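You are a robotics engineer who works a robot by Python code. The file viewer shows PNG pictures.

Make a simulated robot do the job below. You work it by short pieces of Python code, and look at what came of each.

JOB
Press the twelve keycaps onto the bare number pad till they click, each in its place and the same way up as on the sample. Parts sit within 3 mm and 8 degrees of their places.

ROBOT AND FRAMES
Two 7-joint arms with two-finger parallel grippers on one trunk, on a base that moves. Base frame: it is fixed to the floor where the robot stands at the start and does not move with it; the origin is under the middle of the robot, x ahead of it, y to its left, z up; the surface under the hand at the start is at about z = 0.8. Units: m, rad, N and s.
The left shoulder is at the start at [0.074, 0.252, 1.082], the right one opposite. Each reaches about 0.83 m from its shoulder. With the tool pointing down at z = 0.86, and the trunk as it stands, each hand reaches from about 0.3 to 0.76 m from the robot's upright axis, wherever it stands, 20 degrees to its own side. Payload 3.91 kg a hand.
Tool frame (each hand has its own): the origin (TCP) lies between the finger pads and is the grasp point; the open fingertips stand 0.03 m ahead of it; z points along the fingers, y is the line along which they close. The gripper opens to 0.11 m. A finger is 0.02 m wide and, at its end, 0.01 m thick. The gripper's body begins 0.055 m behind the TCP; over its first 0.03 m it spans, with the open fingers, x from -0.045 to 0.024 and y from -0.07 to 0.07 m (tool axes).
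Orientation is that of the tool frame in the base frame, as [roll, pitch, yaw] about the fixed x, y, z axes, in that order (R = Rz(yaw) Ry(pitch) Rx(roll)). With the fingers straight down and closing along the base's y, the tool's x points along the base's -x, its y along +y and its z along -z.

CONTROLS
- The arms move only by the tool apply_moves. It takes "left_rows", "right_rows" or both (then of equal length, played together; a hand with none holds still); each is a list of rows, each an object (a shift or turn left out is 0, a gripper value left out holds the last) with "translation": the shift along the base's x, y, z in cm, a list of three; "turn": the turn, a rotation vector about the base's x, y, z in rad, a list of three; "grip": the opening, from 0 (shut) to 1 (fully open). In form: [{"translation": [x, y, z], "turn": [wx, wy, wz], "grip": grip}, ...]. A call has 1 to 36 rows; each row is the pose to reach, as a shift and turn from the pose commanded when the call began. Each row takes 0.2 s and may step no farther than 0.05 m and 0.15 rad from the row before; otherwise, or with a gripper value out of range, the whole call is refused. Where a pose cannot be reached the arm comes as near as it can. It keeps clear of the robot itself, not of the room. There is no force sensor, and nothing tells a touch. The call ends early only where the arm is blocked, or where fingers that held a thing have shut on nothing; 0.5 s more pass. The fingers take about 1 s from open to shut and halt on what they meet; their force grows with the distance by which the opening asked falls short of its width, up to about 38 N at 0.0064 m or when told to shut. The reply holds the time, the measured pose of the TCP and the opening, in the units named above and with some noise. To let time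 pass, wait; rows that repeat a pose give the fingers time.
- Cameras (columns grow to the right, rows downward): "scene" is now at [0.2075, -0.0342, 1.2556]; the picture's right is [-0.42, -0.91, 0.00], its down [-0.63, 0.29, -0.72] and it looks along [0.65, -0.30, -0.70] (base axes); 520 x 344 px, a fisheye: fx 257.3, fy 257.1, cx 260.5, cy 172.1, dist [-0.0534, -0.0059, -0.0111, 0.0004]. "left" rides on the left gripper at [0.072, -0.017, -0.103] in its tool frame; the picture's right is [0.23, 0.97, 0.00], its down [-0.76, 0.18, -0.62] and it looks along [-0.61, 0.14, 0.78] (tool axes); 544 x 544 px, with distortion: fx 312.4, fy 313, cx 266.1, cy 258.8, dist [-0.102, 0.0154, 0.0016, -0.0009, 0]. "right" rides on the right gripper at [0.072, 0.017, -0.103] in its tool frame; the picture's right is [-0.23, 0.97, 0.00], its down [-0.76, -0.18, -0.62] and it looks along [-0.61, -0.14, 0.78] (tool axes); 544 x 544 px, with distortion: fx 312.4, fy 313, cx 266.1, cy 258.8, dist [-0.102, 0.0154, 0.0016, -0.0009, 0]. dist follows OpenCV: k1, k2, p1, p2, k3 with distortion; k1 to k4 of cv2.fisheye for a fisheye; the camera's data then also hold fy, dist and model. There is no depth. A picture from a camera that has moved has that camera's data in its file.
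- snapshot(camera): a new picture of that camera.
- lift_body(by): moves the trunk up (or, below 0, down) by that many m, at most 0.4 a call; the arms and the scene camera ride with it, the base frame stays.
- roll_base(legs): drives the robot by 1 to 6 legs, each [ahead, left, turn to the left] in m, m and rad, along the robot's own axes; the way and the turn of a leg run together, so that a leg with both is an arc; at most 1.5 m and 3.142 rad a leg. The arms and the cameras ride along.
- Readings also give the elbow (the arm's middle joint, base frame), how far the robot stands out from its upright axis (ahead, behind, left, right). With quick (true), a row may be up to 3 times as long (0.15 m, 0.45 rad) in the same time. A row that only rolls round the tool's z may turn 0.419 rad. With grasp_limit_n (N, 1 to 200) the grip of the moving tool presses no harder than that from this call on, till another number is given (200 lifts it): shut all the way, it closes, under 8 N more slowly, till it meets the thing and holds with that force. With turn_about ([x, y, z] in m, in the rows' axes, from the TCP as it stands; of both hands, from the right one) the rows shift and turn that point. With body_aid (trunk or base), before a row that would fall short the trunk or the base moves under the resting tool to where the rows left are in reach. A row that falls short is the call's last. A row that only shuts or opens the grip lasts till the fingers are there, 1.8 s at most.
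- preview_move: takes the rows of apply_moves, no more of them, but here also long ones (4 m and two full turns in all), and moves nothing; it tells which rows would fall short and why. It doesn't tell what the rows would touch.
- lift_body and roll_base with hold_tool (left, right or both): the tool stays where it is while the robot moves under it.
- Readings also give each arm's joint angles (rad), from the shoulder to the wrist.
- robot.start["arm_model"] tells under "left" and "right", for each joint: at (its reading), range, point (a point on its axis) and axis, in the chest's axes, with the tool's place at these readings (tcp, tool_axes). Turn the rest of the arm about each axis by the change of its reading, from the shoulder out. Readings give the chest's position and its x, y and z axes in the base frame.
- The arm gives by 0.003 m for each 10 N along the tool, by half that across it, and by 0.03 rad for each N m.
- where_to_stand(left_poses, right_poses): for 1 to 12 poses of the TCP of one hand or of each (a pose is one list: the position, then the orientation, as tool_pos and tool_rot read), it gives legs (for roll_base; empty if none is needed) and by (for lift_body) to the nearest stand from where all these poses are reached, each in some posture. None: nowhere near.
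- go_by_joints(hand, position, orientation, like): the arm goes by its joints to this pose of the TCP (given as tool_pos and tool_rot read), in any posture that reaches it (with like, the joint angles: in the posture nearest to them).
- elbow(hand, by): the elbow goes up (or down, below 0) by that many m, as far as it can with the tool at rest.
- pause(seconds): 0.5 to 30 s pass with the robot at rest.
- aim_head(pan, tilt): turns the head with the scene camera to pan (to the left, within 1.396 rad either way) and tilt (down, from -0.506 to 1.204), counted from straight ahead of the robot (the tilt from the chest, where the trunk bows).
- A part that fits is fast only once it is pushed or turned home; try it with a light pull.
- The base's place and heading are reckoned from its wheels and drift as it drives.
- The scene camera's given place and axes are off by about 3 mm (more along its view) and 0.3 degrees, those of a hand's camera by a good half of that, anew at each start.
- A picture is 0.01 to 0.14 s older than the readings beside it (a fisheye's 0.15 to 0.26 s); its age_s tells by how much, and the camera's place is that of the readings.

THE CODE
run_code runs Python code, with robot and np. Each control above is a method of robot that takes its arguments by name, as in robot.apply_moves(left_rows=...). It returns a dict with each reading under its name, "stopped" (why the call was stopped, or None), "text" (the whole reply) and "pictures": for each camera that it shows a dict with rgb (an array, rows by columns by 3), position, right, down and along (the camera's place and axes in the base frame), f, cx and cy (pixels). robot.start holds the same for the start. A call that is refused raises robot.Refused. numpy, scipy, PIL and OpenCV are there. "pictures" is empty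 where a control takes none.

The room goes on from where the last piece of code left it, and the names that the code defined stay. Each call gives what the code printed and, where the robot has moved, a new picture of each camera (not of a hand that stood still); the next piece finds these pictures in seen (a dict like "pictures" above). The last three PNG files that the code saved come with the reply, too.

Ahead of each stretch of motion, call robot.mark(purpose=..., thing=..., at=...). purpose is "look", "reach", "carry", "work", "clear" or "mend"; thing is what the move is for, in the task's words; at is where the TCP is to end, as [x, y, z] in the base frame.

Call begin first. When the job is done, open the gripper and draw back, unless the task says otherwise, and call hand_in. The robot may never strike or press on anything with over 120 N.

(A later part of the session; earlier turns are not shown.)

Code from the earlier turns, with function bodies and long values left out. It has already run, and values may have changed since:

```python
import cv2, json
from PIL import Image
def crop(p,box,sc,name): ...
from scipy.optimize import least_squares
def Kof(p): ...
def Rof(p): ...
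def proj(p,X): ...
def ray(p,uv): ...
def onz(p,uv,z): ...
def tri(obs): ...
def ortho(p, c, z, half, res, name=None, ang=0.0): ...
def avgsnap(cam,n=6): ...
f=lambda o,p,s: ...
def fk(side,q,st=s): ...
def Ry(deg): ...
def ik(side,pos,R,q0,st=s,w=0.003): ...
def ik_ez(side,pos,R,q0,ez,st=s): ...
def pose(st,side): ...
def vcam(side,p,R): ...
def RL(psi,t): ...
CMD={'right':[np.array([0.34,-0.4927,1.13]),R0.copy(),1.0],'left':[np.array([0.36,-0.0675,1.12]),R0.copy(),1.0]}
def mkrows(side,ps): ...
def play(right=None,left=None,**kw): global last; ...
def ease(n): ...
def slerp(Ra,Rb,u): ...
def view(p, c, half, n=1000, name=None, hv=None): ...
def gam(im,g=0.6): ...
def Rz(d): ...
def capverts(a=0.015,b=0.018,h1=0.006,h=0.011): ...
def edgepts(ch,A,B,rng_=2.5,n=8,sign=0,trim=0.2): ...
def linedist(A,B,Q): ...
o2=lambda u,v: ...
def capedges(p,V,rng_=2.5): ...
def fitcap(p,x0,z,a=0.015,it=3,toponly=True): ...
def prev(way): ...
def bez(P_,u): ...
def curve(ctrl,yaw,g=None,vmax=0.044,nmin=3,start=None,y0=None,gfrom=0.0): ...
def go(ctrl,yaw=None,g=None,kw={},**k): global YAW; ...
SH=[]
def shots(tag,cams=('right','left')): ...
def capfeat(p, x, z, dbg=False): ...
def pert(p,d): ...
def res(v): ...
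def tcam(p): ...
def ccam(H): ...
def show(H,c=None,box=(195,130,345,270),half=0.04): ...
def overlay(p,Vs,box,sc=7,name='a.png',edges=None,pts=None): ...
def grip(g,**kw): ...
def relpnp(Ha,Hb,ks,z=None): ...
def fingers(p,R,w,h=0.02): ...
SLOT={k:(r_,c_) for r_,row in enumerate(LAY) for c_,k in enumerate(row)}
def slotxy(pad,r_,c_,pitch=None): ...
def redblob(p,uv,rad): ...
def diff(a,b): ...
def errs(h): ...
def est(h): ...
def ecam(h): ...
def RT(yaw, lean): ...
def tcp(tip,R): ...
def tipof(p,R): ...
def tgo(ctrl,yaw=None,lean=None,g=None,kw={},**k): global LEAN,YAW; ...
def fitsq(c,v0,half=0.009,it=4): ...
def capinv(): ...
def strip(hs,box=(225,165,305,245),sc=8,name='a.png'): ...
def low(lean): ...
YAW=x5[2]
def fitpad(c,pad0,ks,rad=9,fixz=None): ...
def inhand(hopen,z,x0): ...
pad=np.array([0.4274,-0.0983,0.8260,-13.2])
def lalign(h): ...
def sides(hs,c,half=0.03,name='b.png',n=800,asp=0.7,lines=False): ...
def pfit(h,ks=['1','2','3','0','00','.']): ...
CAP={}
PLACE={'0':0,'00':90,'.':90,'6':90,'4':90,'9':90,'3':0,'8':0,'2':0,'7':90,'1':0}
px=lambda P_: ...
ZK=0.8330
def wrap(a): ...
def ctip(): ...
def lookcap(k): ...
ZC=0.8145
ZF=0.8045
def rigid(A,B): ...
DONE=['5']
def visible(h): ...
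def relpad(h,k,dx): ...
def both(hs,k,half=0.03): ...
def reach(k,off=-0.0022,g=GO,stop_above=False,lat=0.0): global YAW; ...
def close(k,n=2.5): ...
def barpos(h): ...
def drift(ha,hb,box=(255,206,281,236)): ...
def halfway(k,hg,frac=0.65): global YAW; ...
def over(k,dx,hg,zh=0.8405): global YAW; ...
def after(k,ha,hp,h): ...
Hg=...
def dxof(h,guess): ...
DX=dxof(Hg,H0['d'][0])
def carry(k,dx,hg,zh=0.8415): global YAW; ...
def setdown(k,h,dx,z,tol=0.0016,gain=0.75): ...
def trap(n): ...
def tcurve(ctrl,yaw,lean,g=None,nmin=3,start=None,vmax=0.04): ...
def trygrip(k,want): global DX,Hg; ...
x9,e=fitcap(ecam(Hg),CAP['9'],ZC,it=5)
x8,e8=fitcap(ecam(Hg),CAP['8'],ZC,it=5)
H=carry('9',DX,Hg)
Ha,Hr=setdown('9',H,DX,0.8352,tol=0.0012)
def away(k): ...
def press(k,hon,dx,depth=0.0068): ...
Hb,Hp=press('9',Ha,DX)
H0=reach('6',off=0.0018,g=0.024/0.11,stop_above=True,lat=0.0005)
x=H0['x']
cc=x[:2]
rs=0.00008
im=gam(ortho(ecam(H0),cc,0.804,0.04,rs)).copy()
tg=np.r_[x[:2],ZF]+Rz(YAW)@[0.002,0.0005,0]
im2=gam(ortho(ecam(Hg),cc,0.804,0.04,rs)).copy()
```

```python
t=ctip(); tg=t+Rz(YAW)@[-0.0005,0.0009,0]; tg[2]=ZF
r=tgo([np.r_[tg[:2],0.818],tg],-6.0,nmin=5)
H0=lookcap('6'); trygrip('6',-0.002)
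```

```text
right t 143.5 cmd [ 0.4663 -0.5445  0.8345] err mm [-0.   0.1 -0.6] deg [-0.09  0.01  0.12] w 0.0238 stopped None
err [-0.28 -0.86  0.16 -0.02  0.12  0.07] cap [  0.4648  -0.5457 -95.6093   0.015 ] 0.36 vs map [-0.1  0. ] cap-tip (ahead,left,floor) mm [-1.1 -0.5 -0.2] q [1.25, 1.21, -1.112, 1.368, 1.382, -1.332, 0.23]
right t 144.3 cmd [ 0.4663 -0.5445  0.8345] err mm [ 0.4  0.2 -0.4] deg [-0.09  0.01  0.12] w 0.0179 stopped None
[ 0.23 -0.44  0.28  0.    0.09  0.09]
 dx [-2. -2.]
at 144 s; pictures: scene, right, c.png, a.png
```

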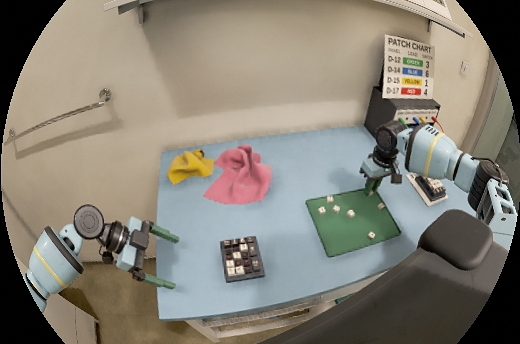

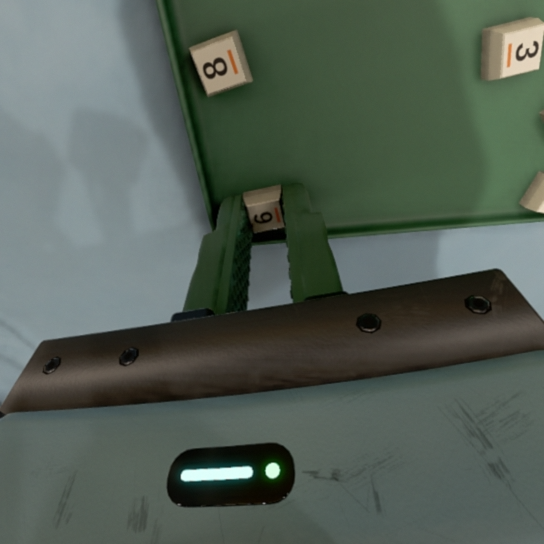

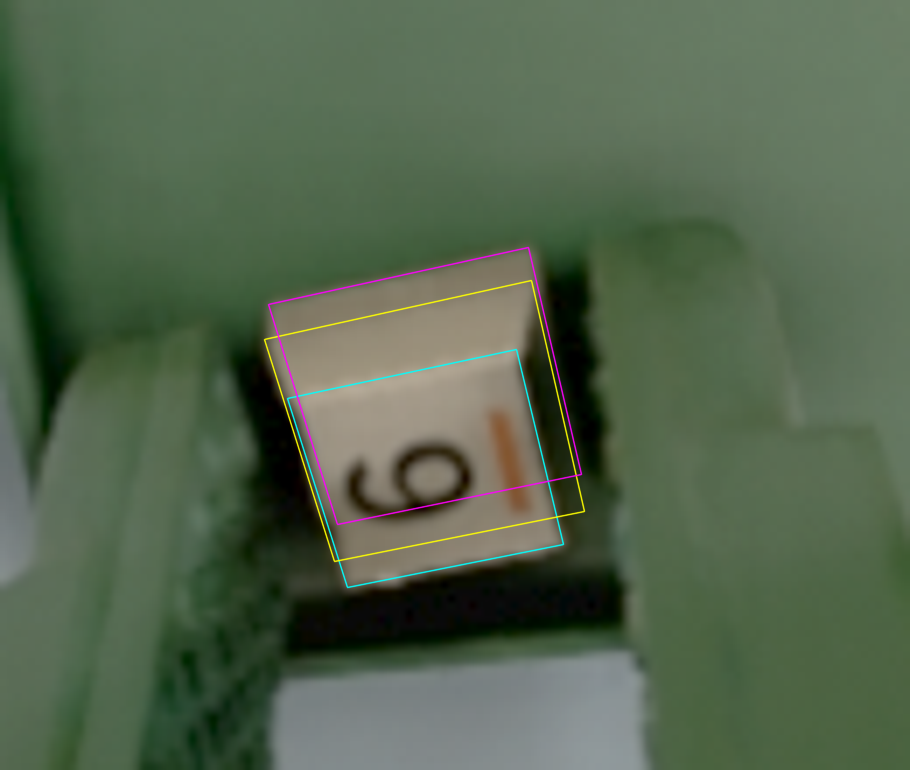

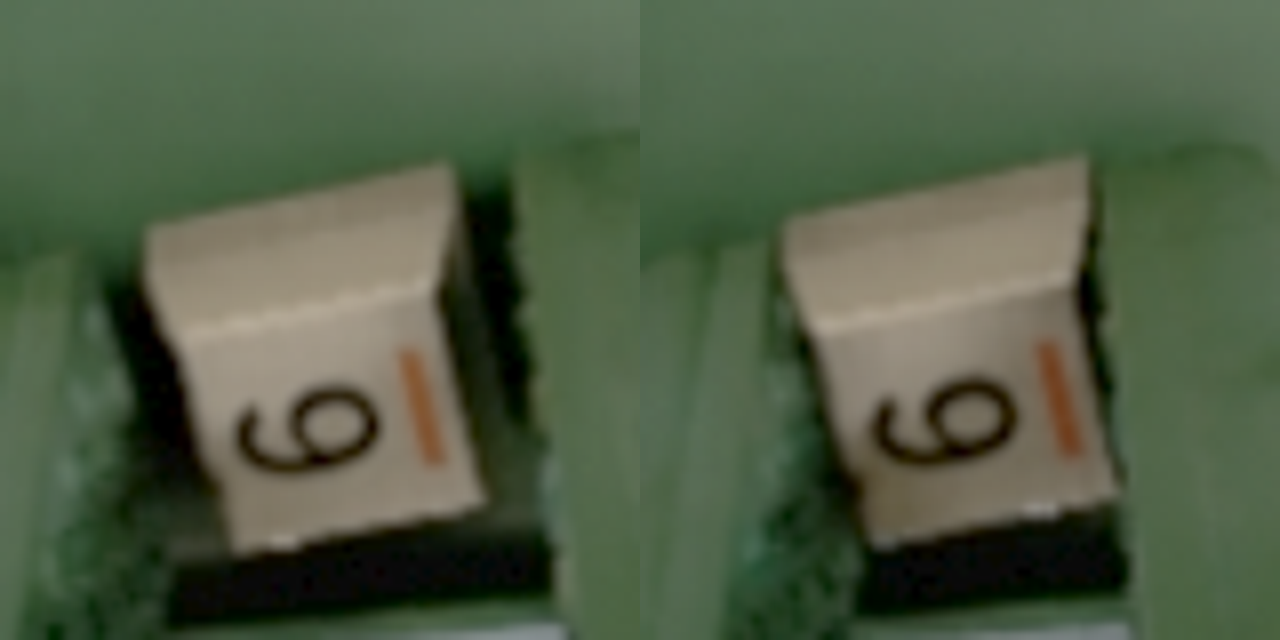

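```python
FIX={'N':(-1,0),'/':(-1,1),'X':(-1,2),'-':(-1,3),'+':(0.5,3),'E':(2.5,3)}
BZ=0.0070; BO=0.0052
def barxyz(v,k,bz=None,bo=None):
    rc=FIX[k] if k in FIX else SLOT[k]
    return slotxy(v,*rc)+Rz(v[3])@[-(BO if bo is None else bo),0,0]+[0,0,BZ if bz is None else bz]
def findbar(c,v,k):
    X=barxyz(v,k); u=proj(c,X)
    if not(12<u[0]<532 and 12<u[1]<330): return None
    rs=0.00015
    for it in range(3):
        im=ortho(c,X[:2],X[2],0.006,rs,ang=np.radians(v[3])).astype(float); n=im.shape[0]; i=(np.arange(n)-(n-1)/2)*rs; U,V=np.meshgrid(i,i)
        m=abs(V)<(0.0028 if it==0 else 0.0017)
        q=(im[...,0]-im[...,2]) if k in FIX else (im[...,0]-im[...,2])/(im[...,0]+im[...,2]+8)*150
        q=q-np.percentile(q[m],35); mx=np.percentile(q[m],99)
        if mx<14: return None
        w=np.clip(q-0.35*mx,0,0.4*mx)*m*(im[...,0]>1.1*im[...,1])
        if w.sum()==0: return None
        a=(w*U).sum()/w.sum(); b=(w*V).sum()/w.sum(); X=X+Rz(v[3])@[-b,-a,0]
    su=np.sqrt((w*(U-a)**2).sum()/w.sum()); sv=np.sqrt((w*(V-b)**2).sum()/w.sum())
    if not(0.0021<su<0.0026 and sv<0.0007): return None
    return proj(c,X)
def landmarks(h,done,v0):
    c=ecam(h); B={k:findbar(c,v0,k) for k in list(FIX)+list(done)}; B={k:u for k,u in B.items() if u is not None}
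    return c,B
for h in SH:
    if h['tag'] in ('over5','over5b','on1','over1','over00','on00','over9','on9','prepress9'):
        done={'over5':[],'over5b':[]}.get(h['tag'],['5','0'] if h['tag'][-1]=='1' else ['5','0','1'] if h['tag'][-1]=='0' else ['5','0','1','00'])
        sv_=DONE[:]; DONE[:]=done; ks=visible(h) if h['tag']!='over5' else list(SLOT); DONE[:]=sv_
        c=ecam(h); v,e,ks=fitpad(c,pad,ks,fixz=pad[2]); c,B=landmarks(h,done,v)
        print(h['tag'],((v-pad)*[1e3,1e3,1e3,1]).round(1),{k:(((onz(c,u,v[2]+BZ)-barxyz(v,k))@Rz(v[3]))[:2]*1000).round(1).tolist() for k,u in B.items()})
```

```text
over5 [ 0.5  0.6 -0.   0.2] {}
over5b [-0.3 -0.1  0.7 -0. ] {}
over1 [0.  0.8 0.6 0.2] {}
on1 [ 0.3  0.1 -0.   0.5] {}
over00 [ 1.1 -0.4  0.7 -0. ] {'E': [-0.1, -0.2]}
on00 [ 0.9 -0.8 -0.   0.3] {'E': [-0.1, 0.1]}
over9 [ 1.2 -0.6  0.1  0.4] {'+': [0.1, 0.5], 'E': [-0.2, 0.5], '5': [-0.0, -4.1]}
on9 [ 0.7 -1.   0.5 -0.1] {'-': [0.3, 0.7], '+': [0.1, 0.6], 'E': [-0.1, 0.6]}
prepress9 [ 0.6 -1.3  0.   0. ] {'-': [0.3, 0.3], '+': [0.1, 0.4], 'E': [-0.2, 0.4]}
at 144 s; pictures: none, as the robot has not moved
```

```python
def findbar(c,v,k,dbg=False):
    X=barxyz(v,k); X0=X.copy(); u=proj(c,X)
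    if not(12<u[0]<532 and 12<u[1]<330): return None
    rs=0.00015
    for it in range(3):
        im=ortho(c,X[:2],X[2],0.006,rs,ang=np.radians(v[3])).astype(float); n=im.shape[0]; i=(np.arange(n)-(n-1)/2)*rs; U,V=np.meshgrid(i,i)
        m=abs(V)<(0.0028 if it==0 else 0.0017)
        q=(im[...,0]-im[...,2]) if k in FIX else (im[...,0]-im[...,2])/(im[...,0]+im[...,2]+8)*150
        q=q-np.percentile(q[m],35); mx=np.percentile(q[m],99)
        if mx<10: return None
        w=np.clip(q-0.3*mx,0,0.4*mx)*m*(im[...,0]>1.1*im[...,1])
        if w.sum()==0: return None
        a=(w*U).sum()/w.sum(); b=(w*V).sum()/w.sum(); X=X+Rz(v[3])@[-b,-a,0]
    su=np.sqrt((w*(U-a)**2).sum()/w.sum()); sv=np.sqrt((w*(V-b)**2).sum()/w.sum())
    if dbg: print(k,round(su*1e3,2),round(sv*1e3,2),end='; ')
    if not(0.00185<su<0.0024 and sv<0.0007) or np.linalg.norm(X-X0)>0.003: return None
    return proj(c,X)
for h in SH:
    if h['tag'] in ('over5','over5b','on1','over1','over00','on00','over9','on9','prepress9'):
        done={'over5':[],'over5b':[]}.get(h['tag'],['5','0'] if h['tag'][-1]=='1' else ['5','0','1'] if h['tag'][-1]=='0' else ['5','0','1','00'])
        sv_=DONE[:]; DONE[:]=done; ks=visible(h) if h['tag']!='over5' else list(SLOT); DONE[:]=sv_
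        c=ecam(h); v,e,ks=fitpad(c,pad,ks,fixz=pad[2]); c,B=landmarks(h,done,v)
        for k in list(FIX)+done: findbar(c,v,k,True)
        print('\n ',h['tag'],{k:(((onz(c,u,v[2]+BZ)-barxyz(v,k))@Rz(v[3]))[:2]*1000).round(1).tolist() for k,u in B.items()})
```

```text
N 1.97 0.56; / 1.97 0.57; X 1.24 0.76; + 1.74 0.49; E 2.11 0.49; 
  over5 {'N': [0.6, -0.2], '/': [0.6, -0.2], 'E': [0.2, -0.0]}
/ 2.0 0.56; X 0.72 0.82; + 2.02 0.53; E 2.11 0.47; 
  over5b {'/': [0.5, -0.2], '+': [0.4, -0.2], 'E': [0.4, -0.1]}
N 1.17 0.79; / 1.99 0.59; + 2.02 0.55; E 2.09 0.5; 5 0.71 0.83; 0 2.07 0.36; 
  over1 {'/': [0.9, -0.3], '+': [0.6, -0.4], 'E': [0.5, -0.2], '0': [0.6, -0.0]}
N 1.56 0.77; / 1.87 0.65; + 1.98 0.55; E 2.1 0.49; 0 2.07 0.36; 
  on1 {'/': [1.6, -0.7], '+': [0.9, -1.1], 'E': [0.4, -0.6], '0': [0.9, 0.1]}
N 2.01 0.53; / 2.01 0.52; X 2.07 0.52; - 2.13 0.51; + 2.13 0.49; E 2.14 0.47; 5 1.98 0.39; 0 2.03 0.38; 1 2.77 0.68; 
  over00 {'N': [-0.0, -0.3], '/': [-0.0, -0.1], 'X': [-0.0, -0.2], '-': [-0.0, -0.2], '+': [-0.0, -0.1], 'E': [-0.1, -0.2], '5': [-0.0, -0.2]}
N 2.02 0.53; / 2.0 0.51; X 2.03 0.51; - 2.12 0.5; + 2.12 0.48; E 2.15 0.46; 5 1.61 0.37; 0 1.86 0.4; 1 1.1 0.42; 
  on00 {'N': [0.1, -0.3], '/': [-0.1, -0.2], 'X': [-0.2, -0.3], '-': [-0.3, -0.2], '+': [-0.2, -0.1], 'E': [-0.1, 0.1], '0': [0.0, 0.1]}
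N 2.03 0.51; X 0.57 0.56; - 2.14 0.49; + 2.16 0.47; E 2.14 0.47; 5 2.45 0.62; 0 1.98 0.4; 1 2.0 0.37; 00 2.01 0.39; 
  over9 {'N': [0.3, 0.9], '-': [0.3, 0.5], '+': [0.1, 0.5], 'E': [-0.2, 0.5], '0': [-0.3, 0.9], '1': [-0.1, 0.9], '00': [-0.3, 0.5]}
N 2.01 0.5; - 2.15 0.48; + 2.15 0.47; E 2.14 0.46; 0 1.96 0.38; 1 1.99 0.37; 00 1.99 0.39; 
  on9 {'N': [0.2, 1.0], '-': [0.3, 0.7], '+': [0.1, 0.6], 'E': [-0.1, 0.6], '0': [-0.2, 0.8], '1': [-0.1, 1.0], '00': [-0.2, 0.5]}
X 1.44 0.53; - 2.16 0.49; + 2.15 0.48; E 2.16 0.47; 5 2.02 0.37; 0 1.95 0.4; 1 1.97 0.37; 00 2.0 0.38; 
  prepress9 {'-': [0.3, 0.3], '+': [0.1, 0.4], 'E': [-0.2, 0.4], '5': [0.1, 0.6], '0': [-0.2, 0.9], '1': [-0.1, 0.9], '00': [-0.3, 0.4]}
at 144 s; pictures: none, as the robot has not moved
```

```python
BZ=0.0078
def padfit(h,skip=None):
    c=ecam(h); v=pad+([0.0009,-0.0007,0,0] if h['yaw']>30 else 0)
    done=[k for k in DONE if k!=skip]
    for it in range(2):
        B={k:findbar(c,v,k) for k in list(FIX)+done}; B={k:u for k,u in B.items() if u is not None}
        St={k:redblob(c,proj(c,slotxy(v,*SLOT[k])),8) for k in visible(h)}; St={k:u for k,(u,n) in St.items() if u is not None and n>55}
        def res(w):
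            e=[proj(c,barxyz(w,k))-u for k,u in B.items()]+[proj(c,slotxy(w,*SLOT[k]))-u for k,u in St.items()]
            return np.r_[np.ravel(e),(w[2]-pad[2])*400,(w[3]-pad[3])*1.0,(w[:2]-pad[:2])*50]
        o=least_squares(res,v,x_scale=[1e-3,1e-3,1e-3,1],loss='cauchy',f_scale=0.5 if it else 1.5); v=o.x
    return c,v,B,St,np.median(abs(o.fun))
def relpad(h,k,dx):
    c,v,B,St,e=padfit(h,k); h['padv']=v
    capb=tipof(*est(h))+Rz(h['yaw'])@[dx,0,0]; d=slotxy(v,*SLOT[k])-capb
    print('  pad',((v-pad)*[1000,1000,1000,1]).round(1),round(e,2),list(B),list(St),'slot-cap mm',(d[:2]*1000).round(1),'tip z',round(capb[2],4))
    return d
H=carry('6',DX,Hg)
if np.abs(H['drift'][1]).max()<1.6 and np.abs(H['dd'][:2]).max()<0.004:
    Ha,Hr=setdown('6',H,DX,0.8352,tol=0.0013); both([h for h in (Ha,Hr) if h],'6')
else: both([H],'6')
```

```text
right t 145.3 cmd [ 0.4323 -0.117   0.8715] err mm [  34.2 -425.2  -18.4] deg [ -0.01   0.07 -81.19] w 0.0078 stopped stopped in row 4 (right hand): the held thing left the tool; the commanded pose is now the measured one
time_s: 145.3
left_tool_pos: [0.4688, 0.0602, 0.8723]
left_tool_rot: [-3.137, 0.783, 1.231]
left_gripper_width: 0.1098
left_joint angles: [1.379, 0.578, -1.272, 1.538, 1.822, -1.157, -1.19]
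left_elbow: [0.3033, 0.4069, 1.0347]
right_tool_pos: [0.4665, -0.5422, 0.8531]
right_tool_rot: [3.141, -0.001, 3.065]
right_gripper_width: 0.0078
right_joint angles: [1.271, 1.225, -1.096, 1.401, 1.386, -1.37, 0.22]
right_elbow: [0.168, -0.5557, 1.1094]
right joints allow a turn about the tool's z of: [2.793, -3.142]
trunk travel left (down, up): [-0.444, 0.07]
robot x, y, heading: [-0.0019, -0.0031, 0.002]
stands out: [0.573, 0.28, 0.486, 0.623]
chest position: [0.0305, 0.0002, 1.1935]
chest axes: [[0.9303, 0.0, -0.3668], [0.0, 1.0, 0.0], [0.3668, 0.0, 0.9303]]
head pan, tilt: [-0.431, 0.77]
stopped in row 4 (right hand): the held thing left the tool; the commanded pose is now the measured one
Traceback (most recent call last):
  File "code70", line 19, in <module>
    H=carry('6',DX,Hg)
  File "code60", line 19, in carry
    assert not r['stopped']
           ^^^^^^^^^^^^^^^^
AssertionError
at 145 s; pictures: scene, right
```

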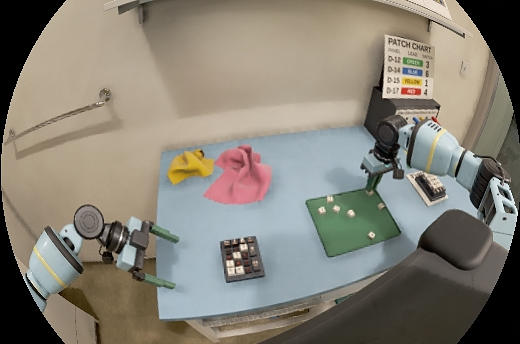

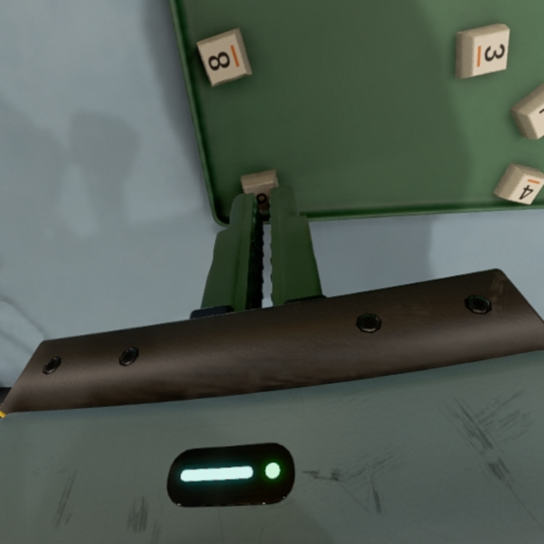

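```python
def resync():
    global YAW
    p,R=pose(last,'right'); CMD['right'][0]=p; CMD['right'][1]=R
    h=shots('resync'); p,R=est(h); CMD['right'][0]=p; CMD['right'][1]=R
    YAW=float(np.degrees(np.arctan2(-R[1,0],-R[0,0]))); print('resync',p,YAW)
resync()
robot.mark(purpose='mend',thing='keycap 6',at=[0.465,-0.546,0.834])
r=grip(0.024/0.11)
CAP['6']=CAP['6']+[0,-0.002,0]
H0=lookcap('6')
x=H0['x']; cc=x[:2]; rs=0.00008; im=gam(ortho(ecam(H0),cc,0.804,0.04,rs)).copy(); n=im.shape[0]
tg=np.r_[x[:2],ZF]+Rz(x[2]+90)@[0.002,0.001,0]
cv2.polylines(im,[px(capverts()[8:]@Rz(x[2]).T+[x[0],x[1],0])],True,(255,0,255),1)
for V in fingers(tg,Ry(x[2]+90),0.024): cv2.polylines(im,[px(V)],True,(0,255,255),1)
Image.fromarray(im).save('a.png')
for k in ('8','3','4'): print(k,fitcap(ecam(H0),CAP[k],ZC,it=5),CAP[k])
```

```text
resync [ 0.4666 -0.5428  0.8531] -4.393242634097691
right t 146.2 cmd [ 0.4666 -0.5428  0.8531] err mm [-0.1  0.5 -0.2] deg [-0.08  0.05  0.12] w 0.024 stopped None
err [ 0.07  0.04 -0.17 -0.06 -0.    0.12] cap [  0.4642  -0.5454 -95.764    0.0152] 0.26 vs map [-0.7  2.3] cap-tip (ahead,left,floor) mm [ -2.3  -2.8 -18.4] q [1.271, 1.223, -1.096, 1.401, 1.384, -1.37, 0.218]
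8 (array([  0.401 ,  -0.5409, -92.2027,   0.0151]), np.float64(0.45446794556413445)) [  0.4021  -0.5414 -92.0097]
3 (array([ 0.4278, -0.435 , 89.1698,  0.015 ]), np.float64(0.3763783657535884)) [ 0.429  -0.4362 89.1714]
4 (array([  0.4994,  -0.4086, -26.1052,   0.0152]), np.float64(0.2784611072063289)) [  0.4998  -0.4101 -26.1685]
at 146 s; pictures: scene, right, c.png, a.png
```

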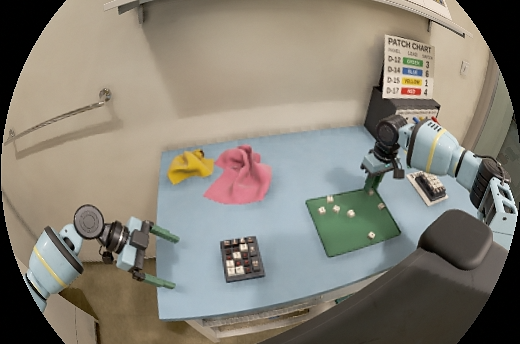

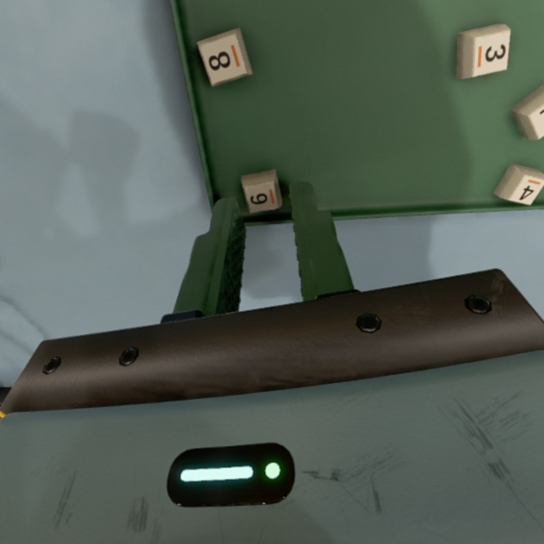

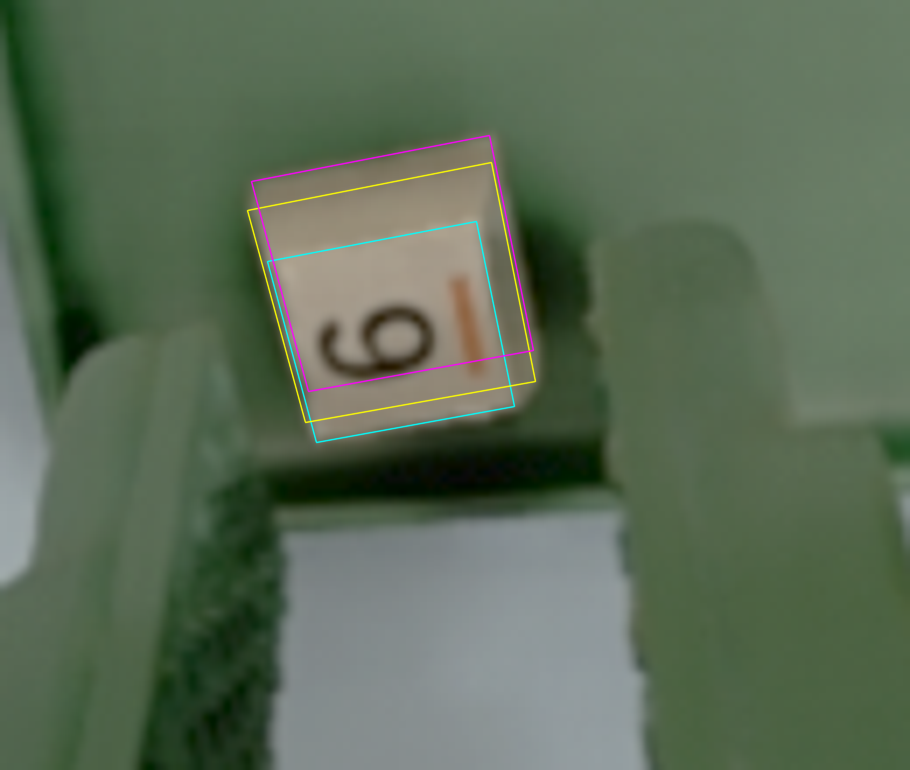

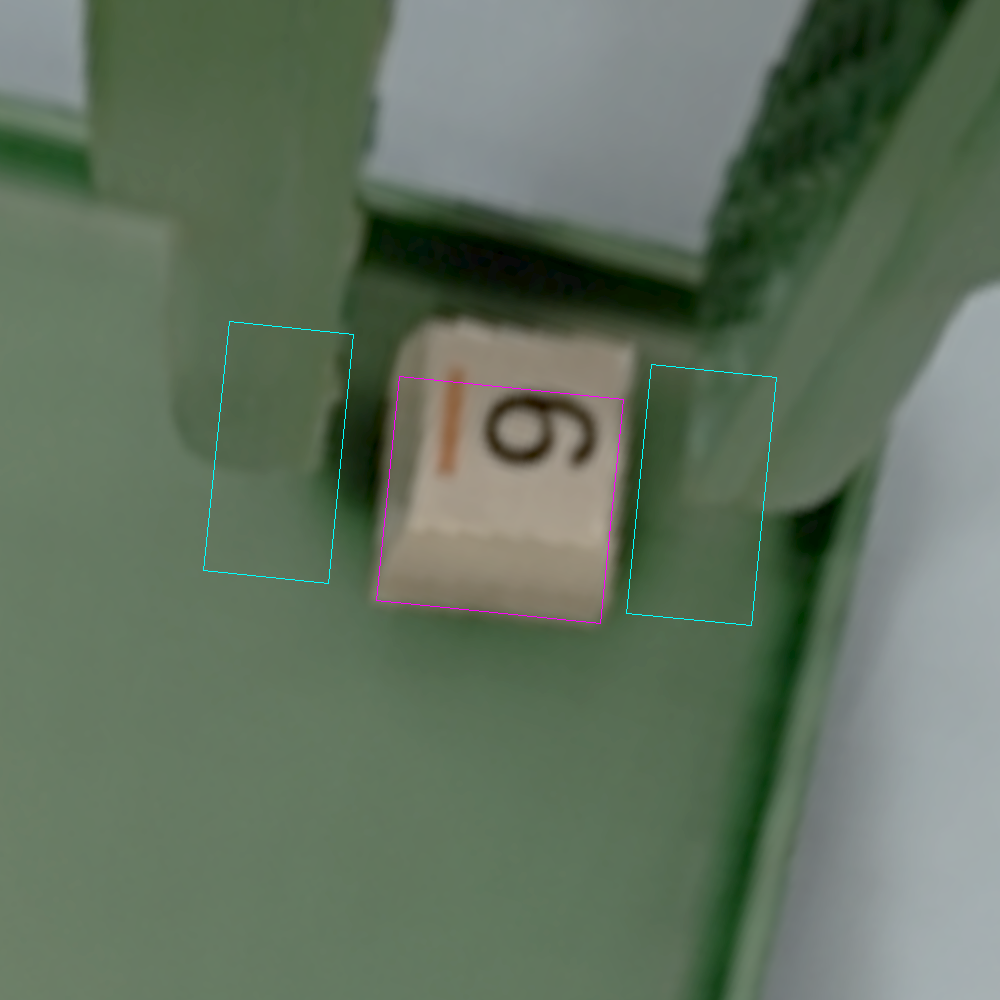

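```python
CAP['6']=H0['x'][:3].copy()
t=ctip(); tg=t+Rz(YAW)@[H0['d'][0]+0.002,H0['d'][1]+0.0008,0]; tg[2]=0.8040
r=tgo([np.r_[tg[:2],0.82],tg],-5.8,nmin=5)
H0=lookcap('6')
def close(k,n=3.0):
    p,R=CMD['right'][:2]
    r=play(right=[(p,R,0.0),(p,R,0.0)],grasp_limit_n=n); h=shots('grip'+k); return h
def carry(k,dx,hg,zh=0.8415):
    global YAW
    yaw=pad[3]+PLACE[k]; t=ctip(); tg=slotxy(pad,*SLOT[k])-Rz(yaw)@[dx,0,0]+([0.0005,-0.001,0] if PLACE[k] else [-0.0005,0.0003,0]); tg[2]=zh; R=RT(YAW,0)
    robot.mark(purpose='carry',thing='keycap '+k,at=[float(tg[0]),float(tg[1]),0.865])
    t1=t+[0,0,0.014]
    rows=[(tcp(t+[0,0,d],R),R,None) for d in (0.0015,0.006,0.014)]+tcurve([np.r_[t[:2],0.85],np.r_[tg[:2],0.86],tg],yaw,0,nmin=9,start=(t1,YAW,0),vmax=0.047)
    pv=robot.preview_move(right_rows=mkrows('right',rows))['text']
    assert pv.startswith('every'),pv
    r=play(right=rows); YAW=yaw
    assert not r['stopped']
    h=shots('over'+k); h['drift']=drift(hg,h); print(' drift',h['drift']); h['dd']=relpad(h,k,dx)
    return h
trygrip('6',-0.002)
```

```text
right t 147.5 cmd [ 0.4662 -0.5448  0.834 ] err mm [-0.8  1.7 -0.3] deg [-0.03  0.    0.09] w 0.024 stopped None
err [-0.2   0.99 -0.12  0.04  0.06  0.04] cap [  0.4635  -0.5451 -95.5843   0.0148] 0.36 vs map [-0.7  0.4] cap-tip (ahead,left,floor) mm [-2.3 -1.5  0.6] q [1.241, 1.204, -1.101, 1.368, 1.377, -1.332, 0.23]
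right t 148.8 cmd [ 0.4662 -0.5448  0.834 ] err mm [0.2 0.4 1.5] deg [ 0.03 -0.06 -0.08] w 0.0176 stopped None
[ 0.29  0.74  0.55 -0.02 -0.05 -0.09]
 dx [-1.9 -1.5]
at 149 s; pictures: scene, right, c.png, a.png
```

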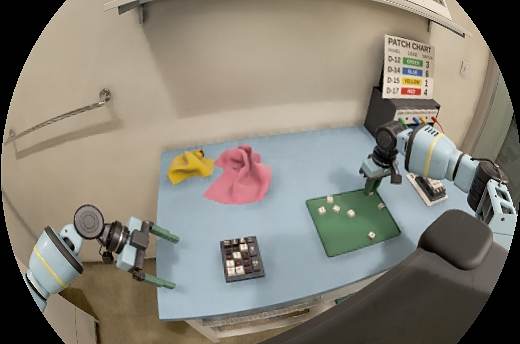

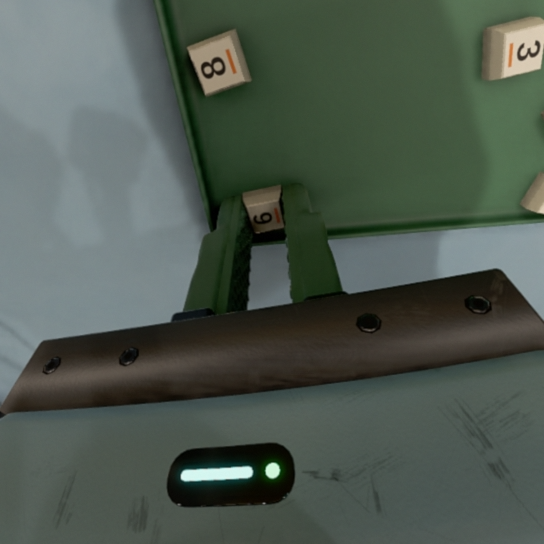

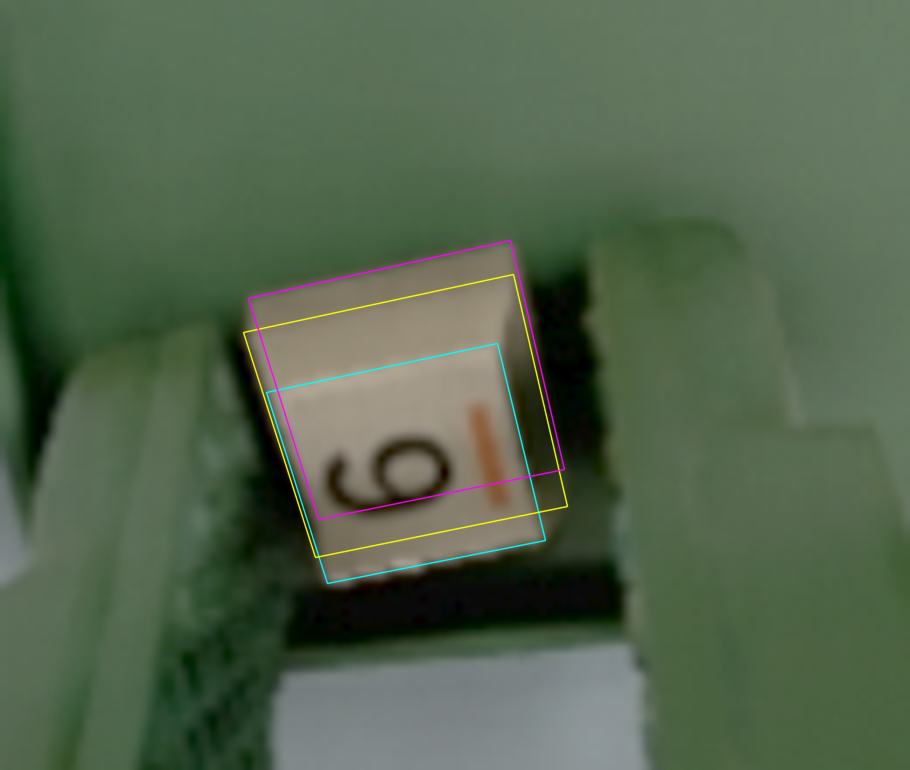

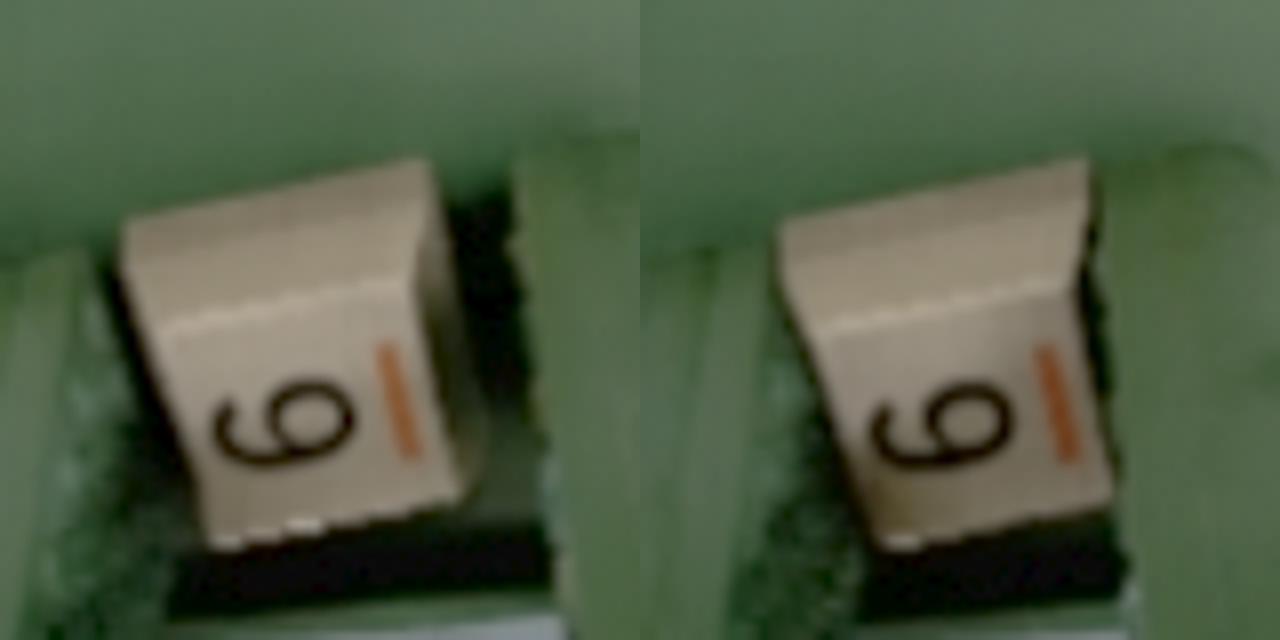

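```python
def deliver(k,z=0.8352):
    global H,Ha,Hr
    H=carry(k,DX,Hg); Ha=Hr=None
    if np.abs(H['drift'][1]).max()<1.6 and np.abs(H['dd'][:2]).max()<0.004:
        Ha,Hr=setdown(k,H,DX,z,tol=0.0014); both([h for h in (Ha,Hr) if h],k)
    else: both([H],k); strip([Hg,H],name='c.png')
deliver('6')
```

```text
right t 153.5 cmd [ 0.4332 -0.1183  0.8715] err mm [-0.2 -0.2  1.1] deg [-0.08 -0.08 -0.1 ] w 0.0176 stopped None
 drift (0.84, array([ 0.73, -0.49]))
  pad [ 1.1 -1.   0.5  0.1] 0.08 ['X', '-', '+', 'E', '0', '00'] ['.'] slot-cap mm [2.3 0.1] tip z 0.8423
right t 154.6 cmd [ 0.435  -0.1182  0.8652] err mm [ 0.7 -0.8 -1.3] deg [-0.12 -0.01 -0.22] w 0.0176 stopped None
  pad [ 0.8 -1.1  0.1  0. ] 0.05 ['X', '-', '+', 'E', '0', '00'] ['.'] slot-cap mm [-1.8  0. ] tip z 0.8349
NOT released
at 155 s; pictures: scene, right, a.png, b.png
```

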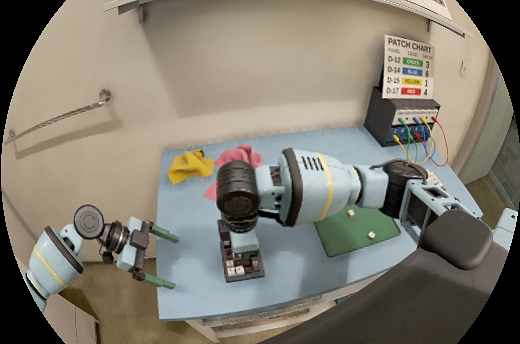

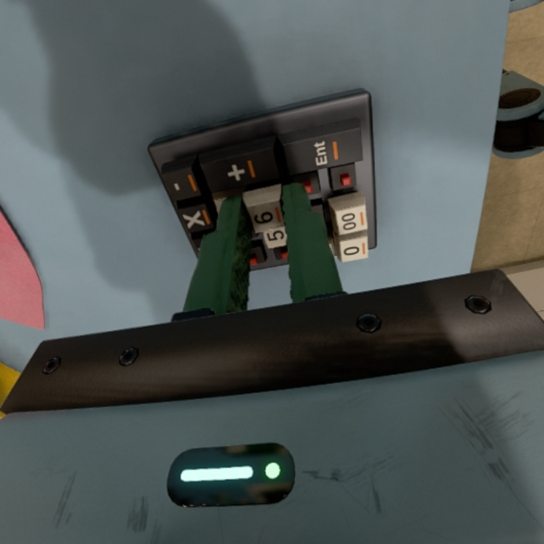

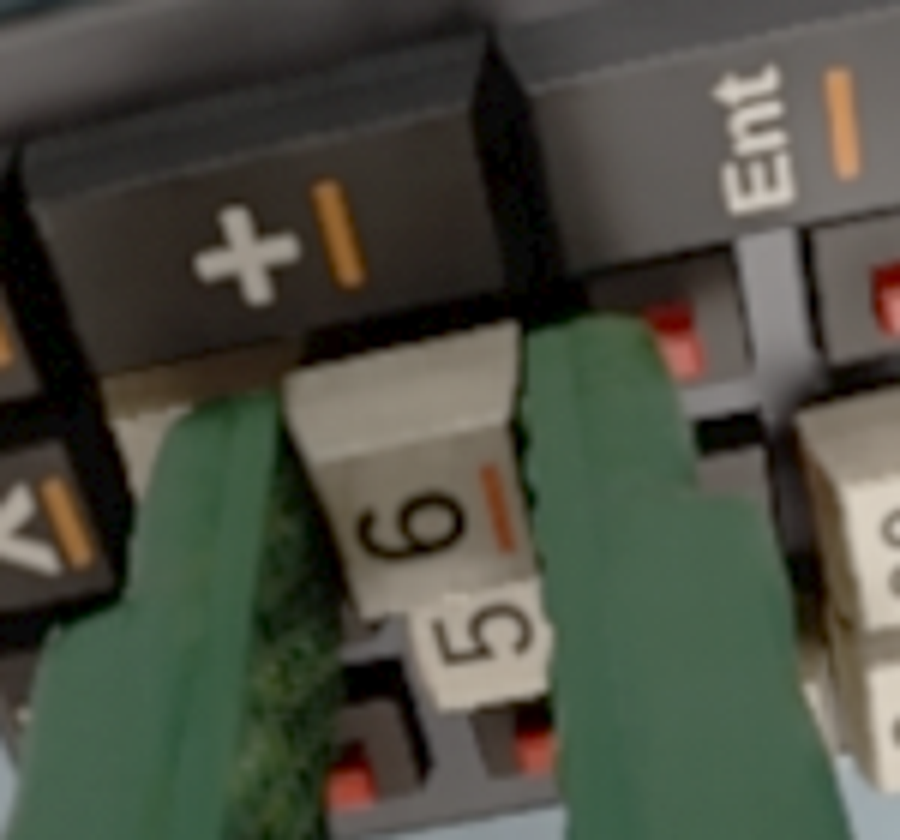

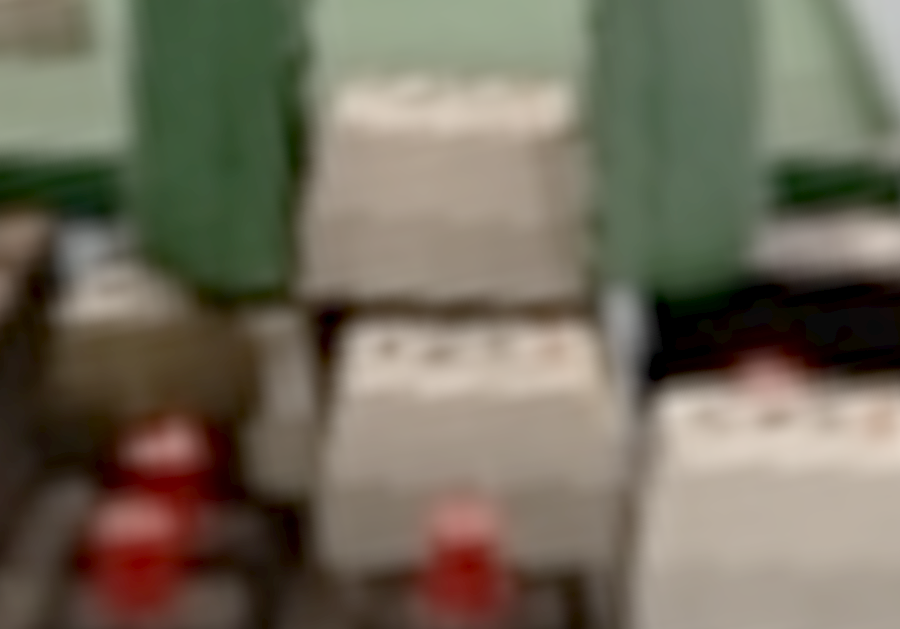

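```python
def setdown(k,h,dx,z,tol=0.0014,gain=0.6):
    t=ctip(); tg=np.r_[t[:2]+gain*h['dd'][:2],z]
    r=tgo([np.r_[tg[:2],(t[2]+z)/2],tg],nmin=3 if t[2]-z>0.003 else 2); ha=shots('on'+k); d=relpad(ha,k,dx); ha['dd']=d
    if tol<np.abs(d[:2]).max()<0.003:
        r=tgo([tg+d*[0.7,0.7,0]],nmin=2); ha=shots('on'+k); d=relpad(ha,k,dx); ha['dd']=d
    if np.abs(d[:2]).max()>tol: print('NOT released'); return ha,None
    r=grip(0.023/0.11); return ha,shots('rel'+k)
Ha,Hr=setdown('6',Ha,DX,0.8352,gain=0.75); both([h for h in (Ha,Hr) if h],'6')
```

```text
right t 155.2 cmd [ 0.4336 -0.1182  0.8652] err mm [-0.1 -0.8  0.6] deg [-0.12 -0.01 -0.22] w 0.0176 stopped None
  pad [ 0.6 -1.   0.6  0. ] 0.04 ['X', '-', '+', 'E', '0', '00'] ['.'] slot-cap mm [0.4 0.4] tip z 0.8358
right t 155.8 cmd [ 0.4336 -0.1182  0.8652] err mm [-0.1 -0.9  0.6] deg [-0.12 -0.01 -0.22] w 0.0227 stopped None
at 156 s; pictures: scene, right, a.png, b.png
```

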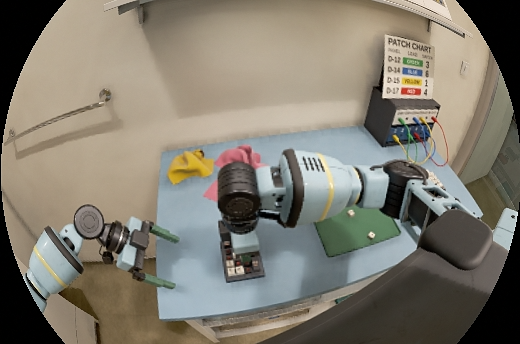

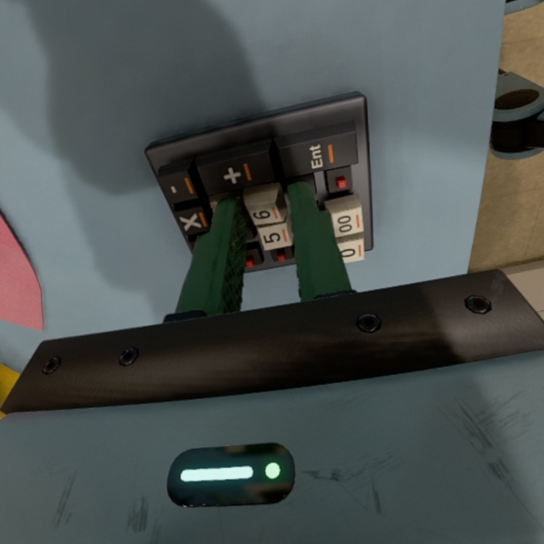

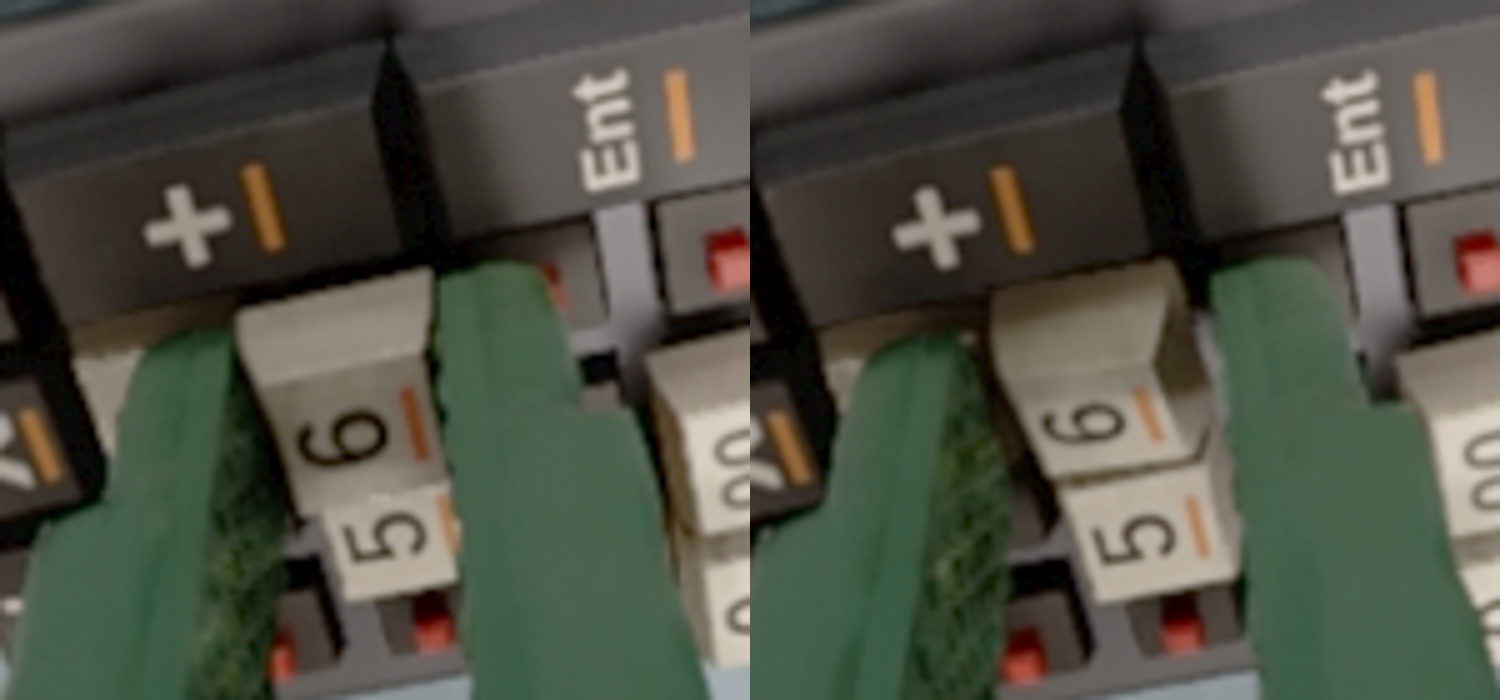

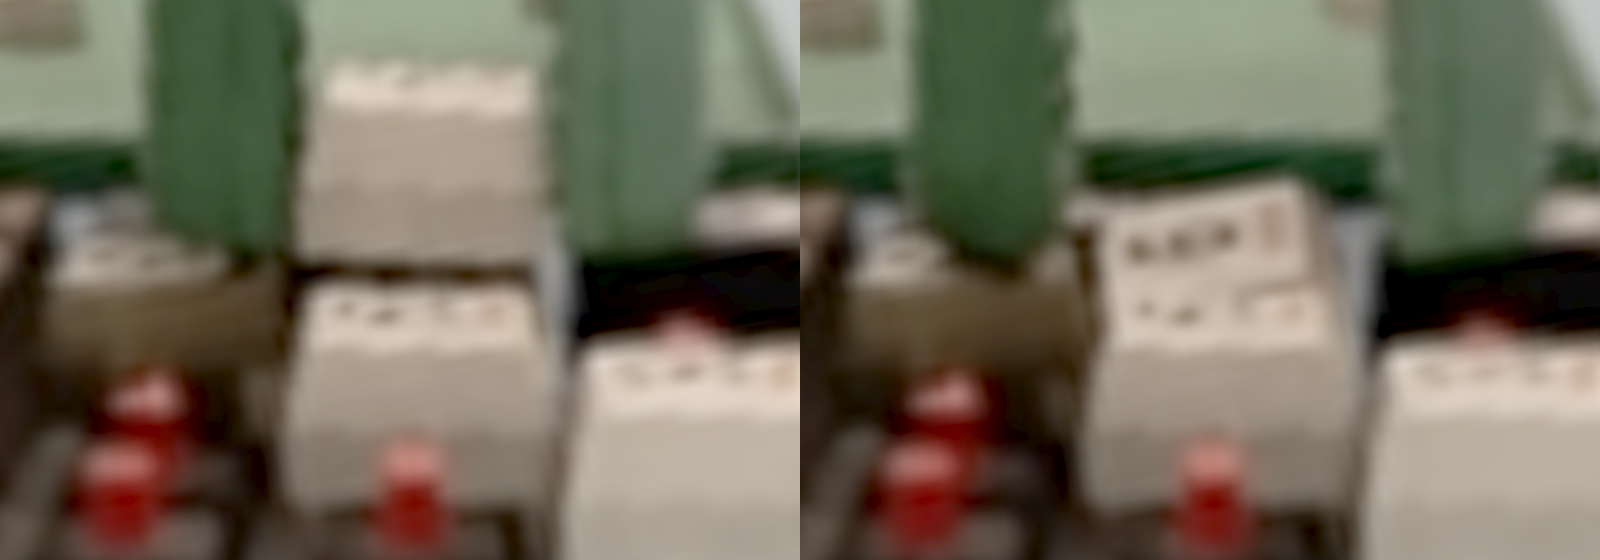

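```python
k='6'; t=ctip(); sh=away(k); tp=t+Ha['dd']*[0.7,0.7,0]+Rz(YAW)@[DX,0,0]+sh; tp[2]=0.8425; R=RT(YAW,0)
robot.mark(purpose='work',thing='keycap 6',at=[float(tp[0]),float(tp[1]),ZK+0.03])
rows=tcurve([np.r_[t[:2],0.842],tp],YAW,0,nmin=2); rows+=[(rows[-1][0],R,0.0)]
r=play(right=rows,grasp_limit_n=20); Hb=shots('prepress6'); DONE.append('6'); d=relpad(Hb,k,0)+sh
tq=tp[:2]+0.6*np.clip(d[:2],-0.002,0.002)
r=tgo([np.r_[tq,0.838],np.r_[tq,0.8340]],nmin=4); Hl=shots('level6'); relpad(Hl,k,0)
both([Hb,Hl],'6')
```

```text
right t 157.5 cmd [ 0.4324 -0.1193  0.8725] err mm [0.3 0.4 0. ] deg [-0.1   0.06 -0.22] w 0.0 stopped None
  pad [ 0.9 -1.3  0.9 -0. ] 0.06 ['/', 'X', '-', '+', 'E', '0', '1', '00'] ['.'] slot-cap mm [ 1.4 -1.4] tip z 0.8421
right t 158.5 cmd [ 0.4325 -0.1199  0.864 ] err mm [0.  0.4 0.6] deg [-0.12 -0.01 -0.22] w 0.0 stopped None
  pad [ 0.4 -0.8  0.9  0. ] 0.05 ['/', 'X', '-', '+', 'E', '0', '1', '00'] ['.'] slot-cap mm [ 0.7 -0.1] tip z 0.8348
at 159 s; pictures: scene, right, a.png, b.png
```

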